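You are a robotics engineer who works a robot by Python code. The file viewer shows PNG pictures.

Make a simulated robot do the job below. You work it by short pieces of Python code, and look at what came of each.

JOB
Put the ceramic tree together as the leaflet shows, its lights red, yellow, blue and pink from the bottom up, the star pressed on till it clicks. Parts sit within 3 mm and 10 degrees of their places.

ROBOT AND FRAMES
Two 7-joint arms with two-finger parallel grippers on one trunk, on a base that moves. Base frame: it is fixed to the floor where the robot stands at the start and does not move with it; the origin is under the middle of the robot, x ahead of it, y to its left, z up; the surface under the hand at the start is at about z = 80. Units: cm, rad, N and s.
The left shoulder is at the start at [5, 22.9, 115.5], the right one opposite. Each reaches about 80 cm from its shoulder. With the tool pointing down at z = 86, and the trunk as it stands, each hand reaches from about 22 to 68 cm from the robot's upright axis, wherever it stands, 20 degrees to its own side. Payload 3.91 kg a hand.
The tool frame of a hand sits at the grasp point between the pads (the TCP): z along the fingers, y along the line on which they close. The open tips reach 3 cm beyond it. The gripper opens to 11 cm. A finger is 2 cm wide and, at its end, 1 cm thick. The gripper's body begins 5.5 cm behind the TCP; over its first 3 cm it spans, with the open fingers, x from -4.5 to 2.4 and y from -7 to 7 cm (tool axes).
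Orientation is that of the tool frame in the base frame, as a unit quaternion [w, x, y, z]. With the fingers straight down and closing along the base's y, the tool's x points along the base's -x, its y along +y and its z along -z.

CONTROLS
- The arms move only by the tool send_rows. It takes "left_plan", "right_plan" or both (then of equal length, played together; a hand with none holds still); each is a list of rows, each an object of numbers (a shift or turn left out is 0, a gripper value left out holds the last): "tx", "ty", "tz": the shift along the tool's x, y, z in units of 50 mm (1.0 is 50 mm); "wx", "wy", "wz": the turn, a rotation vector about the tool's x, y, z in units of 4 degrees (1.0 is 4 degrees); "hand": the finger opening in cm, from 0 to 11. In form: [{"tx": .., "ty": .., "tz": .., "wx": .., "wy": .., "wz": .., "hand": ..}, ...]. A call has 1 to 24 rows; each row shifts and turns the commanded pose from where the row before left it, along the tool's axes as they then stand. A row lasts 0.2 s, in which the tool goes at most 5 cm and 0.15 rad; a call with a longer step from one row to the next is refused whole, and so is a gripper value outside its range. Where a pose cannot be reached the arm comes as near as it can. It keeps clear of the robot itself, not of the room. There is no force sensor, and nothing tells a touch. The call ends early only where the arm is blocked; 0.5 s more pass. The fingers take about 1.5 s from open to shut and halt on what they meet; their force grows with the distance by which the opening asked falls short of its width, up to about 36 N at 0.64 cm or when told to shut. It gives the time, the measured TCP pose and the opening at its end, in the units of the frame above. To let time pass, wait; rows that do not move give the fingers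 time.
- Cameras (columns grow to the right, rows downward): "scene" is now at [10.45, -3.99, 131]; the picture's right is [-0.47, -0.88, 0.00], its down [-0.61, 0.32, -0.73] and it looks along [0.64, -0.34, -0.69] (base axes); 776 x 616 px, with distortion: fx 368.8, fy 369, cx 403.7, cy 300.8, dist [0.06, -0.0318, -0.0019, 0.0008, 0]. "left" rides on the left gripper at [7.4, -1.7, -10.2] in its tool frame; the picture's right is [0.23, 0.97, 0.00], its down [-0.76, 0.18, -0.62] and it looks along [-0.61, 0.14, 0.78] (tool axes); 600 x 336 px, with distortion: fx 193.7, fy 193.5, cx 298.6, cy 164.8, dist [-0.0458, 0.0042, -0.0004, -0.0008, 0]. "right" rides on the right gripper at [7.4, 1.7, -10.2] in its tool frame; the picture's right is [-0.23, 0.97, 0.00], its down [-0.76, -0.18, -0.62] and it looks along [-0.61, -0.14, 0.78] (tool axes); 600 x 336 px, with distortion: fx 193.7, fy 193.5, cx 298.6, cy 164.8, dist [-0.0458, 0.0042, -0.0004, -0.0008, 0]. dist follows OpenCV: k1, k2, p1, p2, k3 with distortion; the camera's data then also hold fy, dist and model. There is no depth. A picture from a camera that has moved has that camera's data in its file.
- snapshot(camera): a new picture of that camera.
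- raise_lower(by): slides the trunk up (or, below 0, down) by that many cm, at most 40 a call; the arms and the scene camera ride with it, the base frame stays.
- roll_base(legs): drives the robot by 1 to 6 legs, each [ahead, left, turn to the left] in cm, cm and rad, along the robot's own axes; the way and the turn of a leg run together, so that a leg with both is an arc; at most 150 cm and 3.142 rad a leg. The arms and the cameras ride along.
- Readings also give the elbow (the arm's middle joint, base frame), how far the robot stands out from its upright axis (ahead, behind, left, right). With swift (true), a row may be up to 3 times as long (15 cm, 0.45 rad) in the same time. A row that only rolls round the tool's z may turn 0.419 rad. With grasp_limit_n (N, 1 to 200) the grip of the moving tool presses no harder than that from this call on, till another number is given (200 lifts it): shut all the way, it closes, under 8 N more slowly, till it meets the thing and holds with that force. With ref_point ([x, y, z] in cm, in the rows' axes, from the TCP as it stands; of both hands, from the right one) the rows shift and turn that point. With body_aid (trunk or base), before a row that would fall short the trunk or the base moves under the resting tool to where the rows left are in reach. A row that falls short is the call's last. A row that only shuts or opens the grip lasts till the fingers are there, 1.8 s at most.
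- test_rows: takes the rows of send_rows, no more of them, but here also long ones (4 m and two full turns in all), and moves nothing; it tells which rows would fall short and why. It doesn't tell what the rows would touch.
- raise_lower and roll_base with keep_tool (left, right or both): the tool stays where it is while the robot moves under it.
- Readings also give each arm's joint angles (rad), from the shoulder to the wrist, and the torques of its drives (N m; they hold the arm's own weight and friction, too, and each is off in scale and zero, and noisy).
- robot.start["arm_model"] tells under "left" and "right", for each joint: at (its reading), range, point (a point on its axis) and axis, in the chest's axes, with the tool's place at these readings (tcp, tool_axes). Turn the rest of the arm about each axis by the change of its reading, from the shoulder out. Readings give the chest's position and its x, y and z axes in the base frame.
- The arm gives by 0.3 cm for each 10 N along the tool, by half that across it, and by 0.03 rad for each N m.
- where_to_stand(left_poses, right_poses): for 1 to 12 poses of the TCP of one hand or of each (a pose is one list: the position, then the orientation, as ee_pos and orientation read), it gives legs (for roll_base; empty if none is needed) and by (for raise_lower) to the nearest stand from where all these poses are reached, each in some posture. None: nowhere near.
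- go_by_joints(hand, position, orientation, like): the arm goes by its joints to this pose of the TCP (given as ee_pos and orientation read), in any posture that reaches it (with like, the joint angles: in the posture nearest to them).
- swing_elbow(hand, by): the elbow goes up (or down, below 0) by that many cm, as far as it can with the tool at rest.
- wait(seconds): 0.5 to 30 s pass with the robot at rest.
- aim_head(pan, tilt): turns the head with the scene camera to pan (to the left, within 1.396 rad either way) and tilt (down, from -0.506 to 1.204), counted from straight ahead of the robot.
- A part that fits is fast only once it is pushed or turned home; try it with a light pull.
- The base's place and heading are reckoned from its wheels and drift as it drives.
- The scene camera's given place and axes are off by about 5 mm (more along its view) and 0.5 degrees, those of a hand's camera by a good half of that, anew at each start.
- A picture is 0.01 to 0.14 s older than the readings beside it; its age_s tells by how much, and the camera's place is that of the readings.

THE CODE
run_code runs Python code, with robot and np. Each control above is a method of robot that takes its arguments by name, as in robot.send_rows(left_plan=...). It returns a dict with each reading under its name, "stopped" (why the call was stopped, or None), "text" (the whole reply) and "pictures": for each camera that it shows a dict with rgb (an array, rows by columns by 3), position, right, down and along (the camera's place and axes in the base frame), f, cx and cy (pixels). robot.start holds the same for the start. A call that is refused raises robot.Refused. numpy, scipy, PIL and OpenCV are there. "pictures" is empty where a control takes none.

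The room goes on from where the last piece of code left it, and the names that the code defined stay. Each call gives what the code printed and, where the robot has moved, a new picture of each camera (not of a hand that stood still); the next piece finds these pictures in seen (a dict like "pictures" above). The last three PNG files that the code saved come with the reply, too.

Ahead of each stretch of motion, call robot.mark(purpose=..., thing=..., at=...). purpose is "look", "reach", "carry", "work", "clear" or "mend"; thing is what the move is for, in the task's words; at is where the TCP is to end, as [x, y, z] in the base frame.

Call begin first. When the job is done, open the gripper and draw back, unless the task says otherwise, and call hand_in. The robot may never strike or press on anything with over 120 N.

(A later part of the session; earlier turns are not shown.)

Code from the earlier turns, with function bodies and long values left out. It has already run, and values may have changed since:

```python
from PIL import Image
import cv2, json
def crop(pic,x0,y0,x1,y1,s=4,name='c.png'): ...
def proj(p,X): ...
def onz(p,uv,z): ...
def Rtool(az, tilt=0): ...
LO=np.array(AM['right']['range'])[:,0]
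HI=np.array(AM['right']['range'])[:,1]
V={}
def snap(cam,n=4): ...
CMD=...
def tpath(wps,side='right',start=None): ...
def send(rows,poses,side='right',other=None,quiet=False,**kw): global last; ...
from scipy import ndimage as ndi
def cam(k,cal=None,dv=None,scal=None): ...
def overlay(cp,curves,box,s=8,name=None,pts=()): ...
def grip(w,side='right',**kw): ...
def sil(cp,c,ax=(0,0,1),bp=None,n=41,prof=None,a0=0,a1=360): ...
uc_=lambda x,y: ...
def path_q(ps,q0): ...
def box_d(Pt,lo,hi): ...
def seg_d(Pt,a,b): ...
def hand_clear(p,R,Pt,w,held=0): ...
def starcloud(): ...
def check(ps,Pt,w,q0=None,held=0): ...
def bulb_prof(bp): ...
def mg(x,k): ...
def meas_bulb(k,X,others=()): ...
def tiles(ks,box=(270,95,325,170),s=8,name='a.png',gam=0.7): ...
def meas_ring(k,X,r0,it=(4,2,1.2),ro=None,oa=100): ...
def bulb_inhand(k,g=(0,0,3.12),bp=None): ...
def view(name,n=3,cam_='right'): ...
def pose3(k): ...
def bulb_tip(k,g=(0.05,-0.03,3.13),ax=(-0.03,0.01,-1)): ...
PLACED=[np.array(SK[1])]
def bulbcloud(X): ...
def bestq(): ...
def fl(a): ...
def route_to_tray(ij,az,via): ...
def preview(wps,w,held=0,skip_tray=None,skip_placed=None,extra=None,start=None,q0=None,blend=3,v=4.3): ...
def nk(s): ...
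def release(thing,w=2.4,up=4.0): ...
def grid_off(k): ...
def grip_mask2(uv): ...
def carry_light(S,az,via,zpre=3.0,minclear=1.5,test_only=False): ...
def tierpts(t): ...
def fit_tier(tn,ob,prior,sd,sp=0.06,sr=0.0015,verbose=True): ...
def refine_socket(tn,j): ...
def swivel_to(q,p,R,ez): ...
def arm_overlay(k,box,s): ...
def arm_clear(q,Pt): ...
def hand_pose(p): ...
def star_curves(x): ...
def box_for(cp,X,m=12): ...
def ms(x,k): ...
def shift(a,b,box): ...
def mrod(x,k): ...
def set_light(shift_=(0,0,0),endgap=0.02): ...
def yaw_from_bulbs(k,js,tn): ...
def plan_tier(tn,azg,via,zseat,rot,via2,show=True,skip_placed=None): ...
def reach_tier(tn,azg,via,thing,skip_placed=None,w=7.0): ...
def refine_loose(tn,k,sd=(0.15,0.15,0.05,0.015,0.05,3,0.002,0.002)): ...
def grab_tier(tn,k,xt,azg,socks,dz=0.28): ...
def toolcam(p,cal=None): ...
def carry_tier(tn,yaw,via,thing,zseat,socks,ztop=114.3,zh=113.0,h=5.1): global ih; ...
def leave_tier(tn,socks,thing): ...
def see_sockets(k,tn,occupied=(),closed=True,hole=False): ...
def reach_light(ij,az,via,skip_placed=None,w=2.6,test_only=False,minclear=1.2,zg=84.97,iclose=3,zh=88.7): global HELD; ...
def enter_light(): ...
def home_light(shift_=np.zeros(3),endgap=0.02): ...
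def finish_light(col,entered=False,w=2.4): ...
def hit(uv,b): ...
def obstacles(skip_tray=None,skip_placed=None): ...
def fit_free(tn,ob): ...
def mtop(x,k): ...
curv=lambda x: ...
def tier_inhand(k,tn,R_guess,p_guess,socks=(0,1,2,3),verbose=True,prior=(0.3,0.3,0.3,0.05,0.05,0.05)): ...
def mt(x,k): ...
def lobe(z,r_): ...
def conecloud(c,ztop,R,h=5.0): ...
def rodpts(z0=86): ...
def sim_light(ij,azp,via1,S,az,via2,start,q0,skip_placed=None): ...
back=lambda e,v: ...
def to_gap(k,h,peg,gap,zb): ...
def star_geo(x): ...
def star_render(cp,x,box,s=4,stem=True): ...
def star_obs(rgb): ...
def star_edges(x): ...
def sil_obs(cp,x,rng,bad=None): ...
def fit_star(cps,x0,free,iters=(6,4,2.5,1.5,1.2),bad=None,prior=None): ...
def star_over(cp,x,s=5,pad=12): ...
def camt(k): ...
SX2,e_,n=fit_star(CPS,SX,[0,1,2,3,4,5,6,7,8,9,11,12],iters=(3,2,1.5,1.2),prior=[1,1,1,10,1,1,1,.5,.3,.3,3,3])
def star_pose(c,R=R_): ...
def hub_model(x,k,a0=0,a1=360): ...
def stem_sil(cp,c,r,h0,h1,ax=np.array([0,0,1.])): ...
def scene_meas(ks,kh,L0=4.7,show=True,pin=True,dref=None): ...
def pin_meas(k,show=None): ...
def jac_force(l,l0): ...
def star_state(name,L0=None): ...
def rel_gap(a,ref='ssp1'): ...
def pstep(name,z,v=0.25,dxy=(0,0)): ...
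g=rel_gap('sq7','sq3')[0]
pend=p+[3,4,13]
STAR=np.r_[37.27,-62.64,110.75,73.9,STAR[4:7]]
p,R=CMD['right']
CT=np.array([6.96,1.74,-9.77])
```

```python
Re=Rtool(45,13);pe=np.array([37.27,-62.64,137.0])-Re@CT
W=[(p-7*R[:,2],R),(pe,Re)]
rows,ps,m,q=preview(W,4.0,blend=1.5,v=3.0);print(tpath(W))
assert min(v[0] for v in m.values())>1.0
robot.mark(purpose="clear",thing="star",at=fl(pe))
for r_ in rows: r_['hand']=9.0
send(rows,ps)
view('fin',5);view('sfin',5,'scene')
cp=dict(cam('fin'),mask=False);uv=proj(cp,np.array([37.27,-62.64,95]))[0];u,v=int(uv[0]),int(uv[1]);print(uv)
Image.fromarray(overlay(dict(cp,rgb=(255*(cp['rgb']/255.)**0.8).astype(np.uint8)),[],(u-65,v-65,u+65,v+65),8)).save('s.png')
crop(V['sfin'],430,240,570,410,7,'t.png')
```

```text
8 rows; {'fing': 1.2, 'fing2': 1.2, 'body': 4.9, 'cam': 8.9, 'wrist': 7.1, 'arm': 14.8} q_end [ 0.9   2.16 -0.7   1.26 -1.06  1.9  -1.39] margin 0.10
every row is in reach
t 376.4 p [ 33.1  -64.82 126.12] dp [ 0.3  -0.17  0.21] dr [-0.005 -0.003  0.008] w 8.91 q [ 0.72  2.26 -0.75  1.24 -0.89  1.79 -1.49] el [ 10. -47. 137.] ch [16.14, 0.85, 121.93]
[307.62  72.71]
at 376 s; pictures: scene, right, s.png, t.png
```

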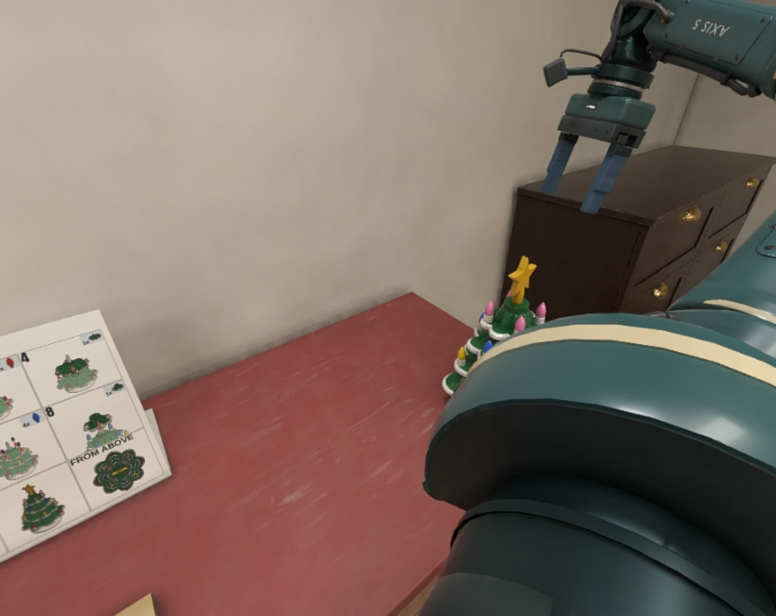

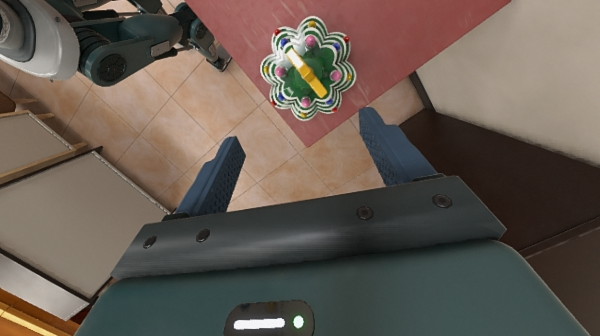

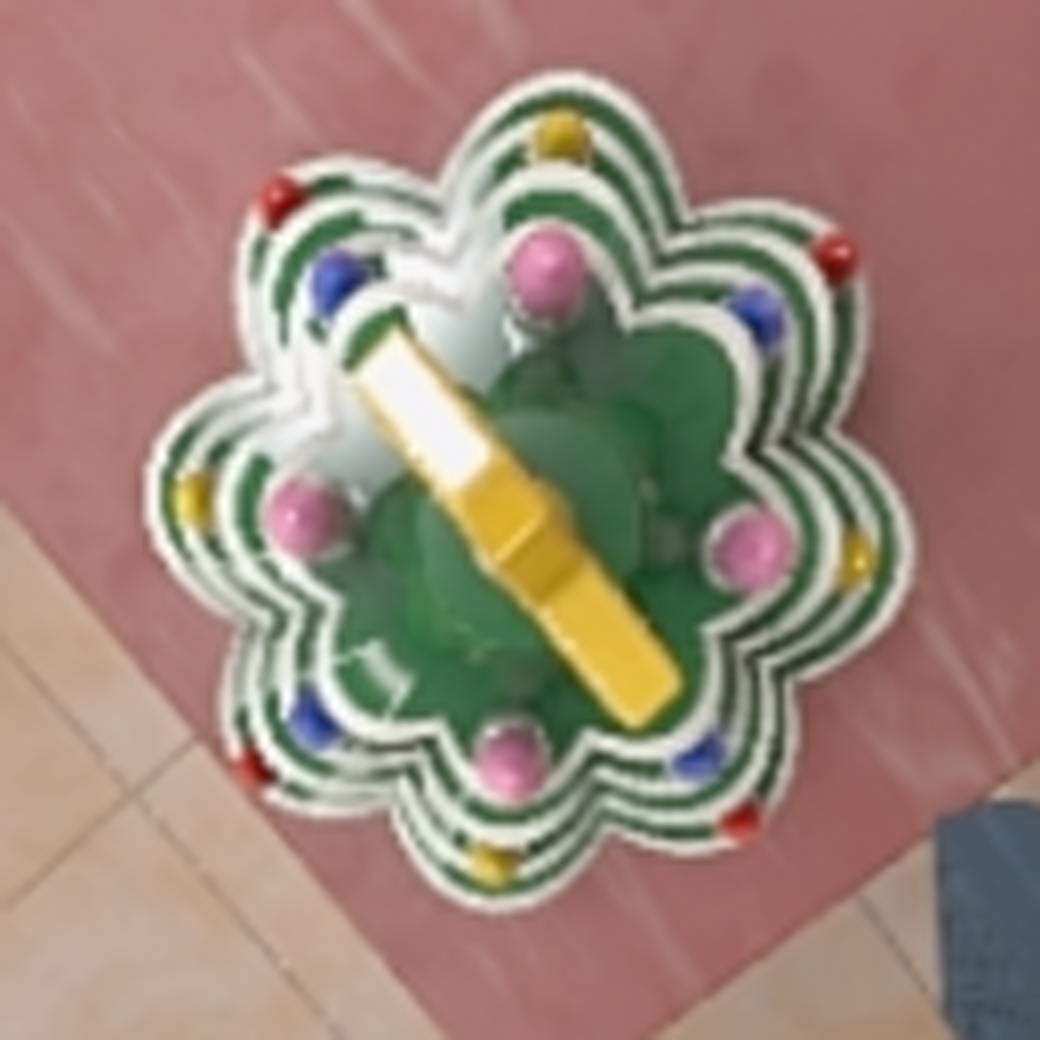

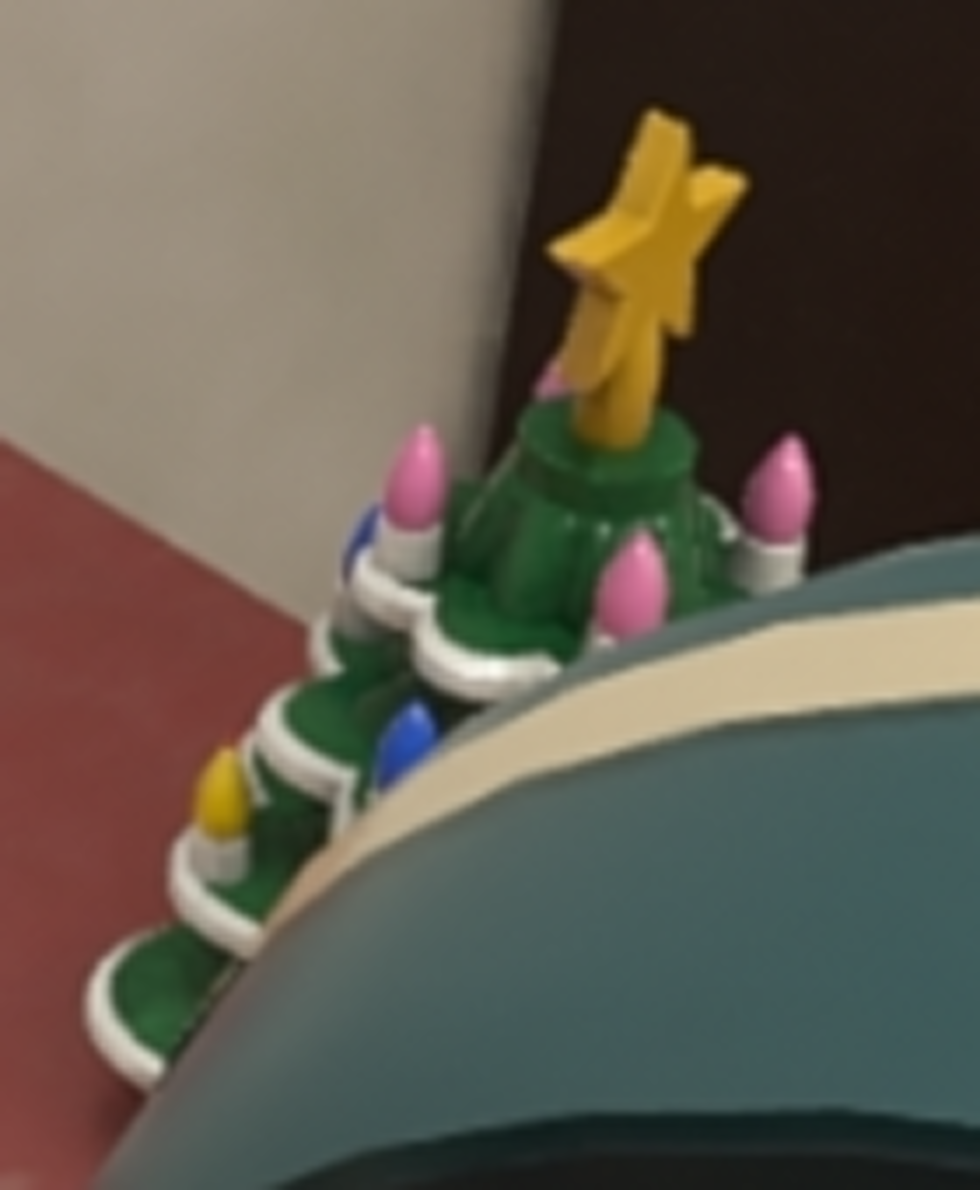

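```python
cp=dict(cam('fin'),mask=False);im=cp['rgb'].astype(float)
r_,g_,b_=im[...,0],im[...,1],im[...,2]
sc={'red':r_-np.maximum(g_,b_)-55,'yellow':np.minimum(r_,g_*1.2)-b_-70,'blue':b_-np.maximum(r_,g_)-25,'pink':np.minimum(r_-g_-35,b_-g_-12)}
Dd=[]
for i,X in enumerate(PLACED):
    col=['red','yellow','blue','pink'][i//4];uv=proj(cp,X+[0,0,1.2])[0];u,v=np.round(uv).astype(int);h=7 if i>=12 else 5
    w_=np.clip(sc[col][v-h:v+h+1,u-h:u+h+1],0,20);c=np.array(ndi.center_of_mass(w_))[::-1]+[u-h,v-h]
    d=(np.ravel(onz(cp,c,X[2]+1.2))-X)[:2];Dd.append(d);a=np.degrees(np.arctan2(*(X[:2]+d-[37.27,-62.63])[::-1]))
    print(col,'px',int((w_>0).sum()),'off',d.round(2),'az %.1f'%a)
print('mean',np.mean(Dd,0).round(2))
Sf=SX2.copy();Sf[:4]=[37.27,-62.64,110.75,73.9];Sf[7]=Sf[8]=0.3
Sf,e_,n=fit_star({'a':cp},Sf,[0,1,3],iters=(3,2,1.2));print('star',Sf[:4],e_,n)
print('star vs tier since held home',shift('sq3','sfin',(508,282,524,300)),shift('sq3','sfin',(484,300,550,318)))
Image.fromarray(cv2.resize(snap('left',3)['rgb'],None,fx=2,fy=2,interpolation=cv2.INTER_CUBIC)).save('l.png')
Image.fromarray(star_over(cp,Sf,6)).save('s.png')
```

```text
red px 49 off [0.09 0.45] az 73.0
red px 39 off [-0.42 -0.22] az -108.5
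red px 38 off [ 0.19 -0.11] az -17.4
red px 20 off [-0.38  0.46] az 161.4
yellow px 22 off [-0.03 -0.13] az -62.1
yellow px 20 off [-0.39  0.11] az -153.5
yellow px 31 off [0.19 0.16] az 28.8
yellow px 25 off [-0.15  0.27] az 118.2
blue px 24 off [-0.23 -0.11] az -107.6
blue px 33 off [0.11 0.  ] az -15.9
blue px 41 off [0.   0.14] az 73.6
blue px 32 off [-0.18  0.17] az 162.4
pink px 53 off [ 0.   -0.03] az -61.7
pink px 39 off [-0.03 -0.07] az -151.5
pink px 47 off [-0.1   0.06] az 119.4
pink px 68 off [-0.   0.1] az 29.5
mean [-0.08  0.08]
star [ 37.333 -62.311 110.75   71.532] 0.12240019951432071 28
star vs tier since held home [-0.08  0.13] [ 0.22 -0.75]
at 376 s; pictures: l.png, s.png
```

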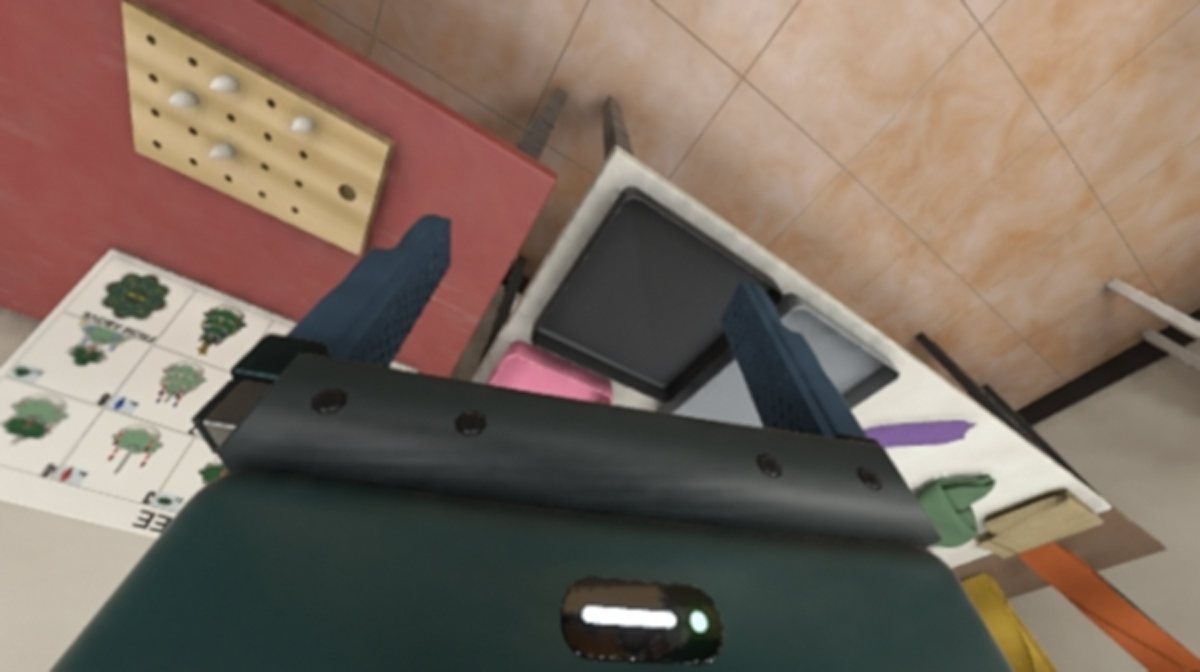

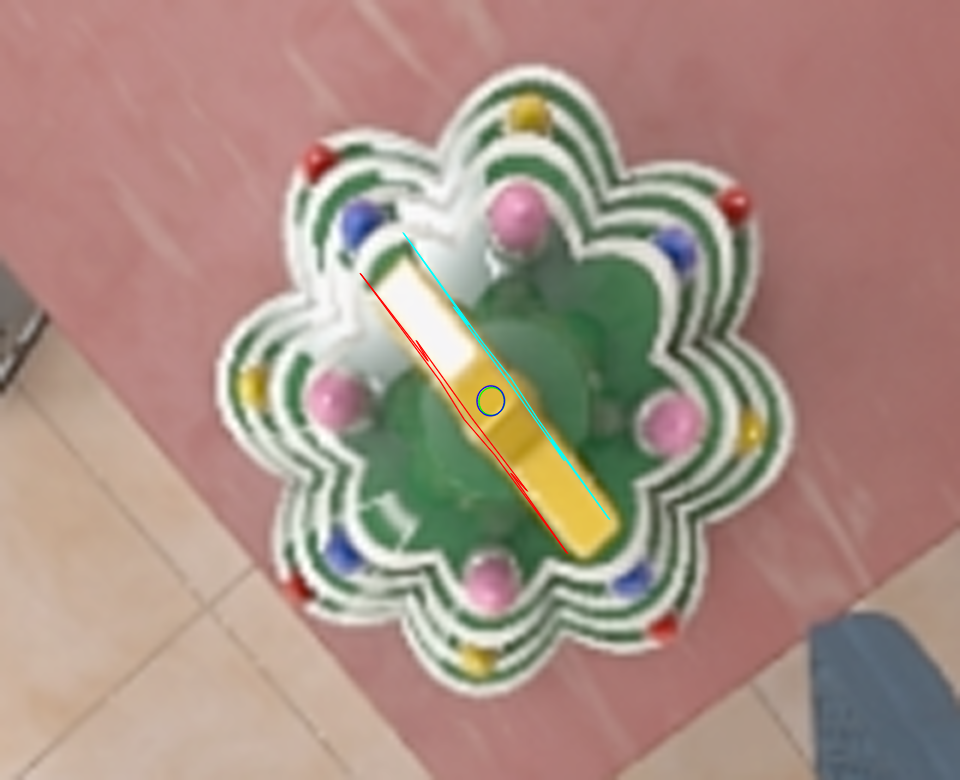

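```python
cp=dict(cam('fin'),mask=False);cp['position']=cp['position']+[0.04,-0.03,0]
ts=[]
for i,X in enumerate(PLACED):
    uv=proj(cp,X+[0,0,1.2])[0];u,v=np.round(uv).astype(int)
    ts.append(overlay(cp,[(sil(cp,X),(0,255,255))],(u-9,v-9,u+9,v+9),14))
Image.fromarray(np.vstack([np.hstack(ts[i:i+4]) for i in range(0,16,4)])).save('s.png')
for ref in ('sq3','ssrel'):
    print(ref,'star arm',shift(ref,'sfin',(511,268,522,290)),'foot',shift(ref,'sfin',(511,292,525,306)),'pink L',shift(ref,'sfin',(483,299,496,320)),'pink R',shift(ref,'sfin',(536,300,549,316)))
tiles(['sq3','ssrel','sfin','sq1'],(503,275,535,315),12,'t.png',gam=0.8)
```

```text
sq3 star arm [ 0.82 -0.94] foot [ 0.2  -1.08] pink L [ 0.14 -0.47] pink R [ 0.3  -0.85]
ssrel star arm [ 0.74 -0.99] foot [ 0.1  -0.61] pink L [ 0.02 -0.41] pink R [ 0.01 -0.71]
at 376 s; pictures: s.png, t.png
```

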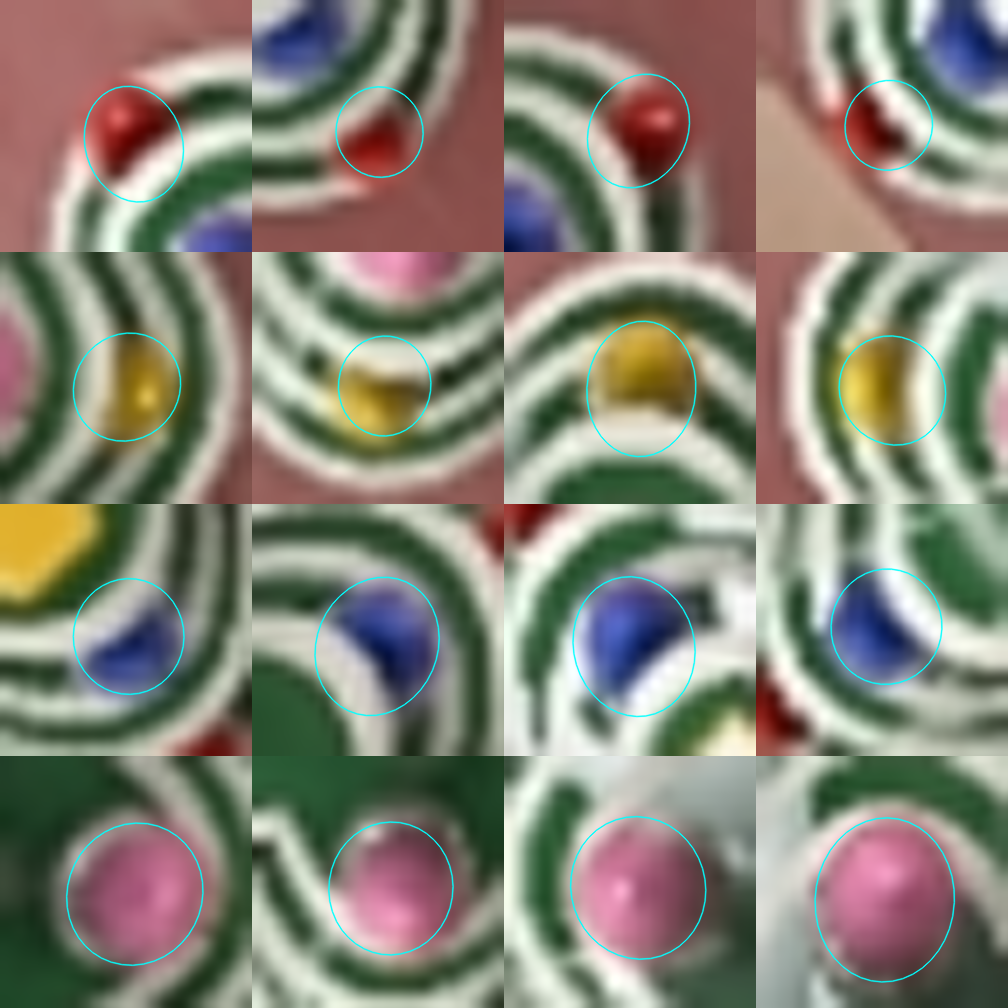

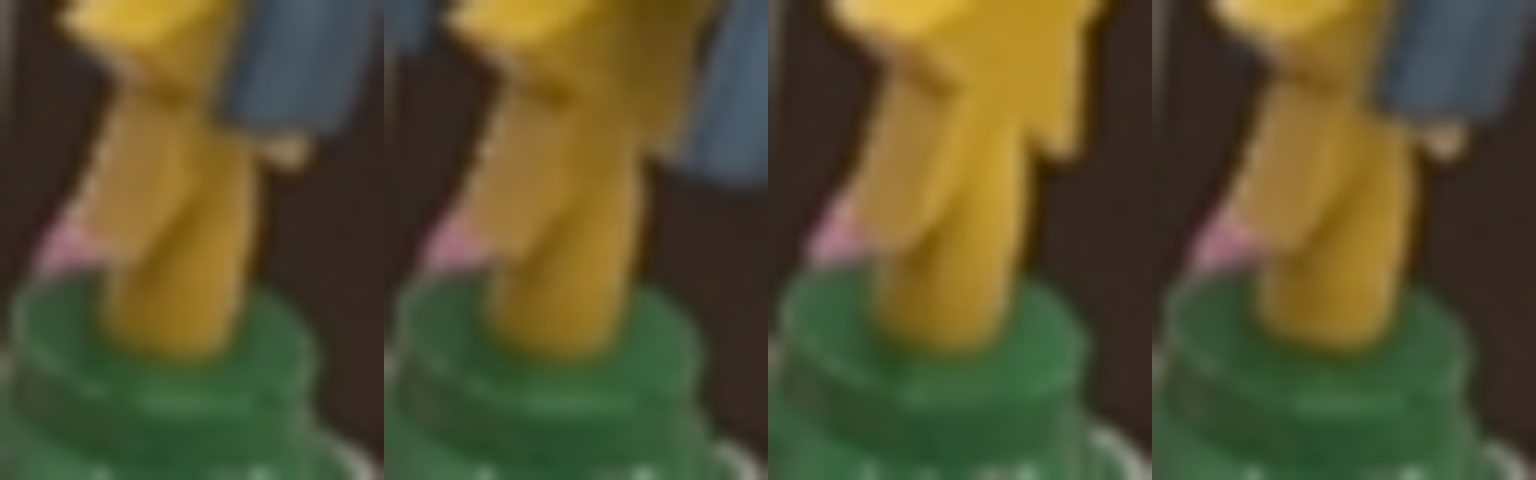

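Request:
hand_in()

```text
Handed in.
```

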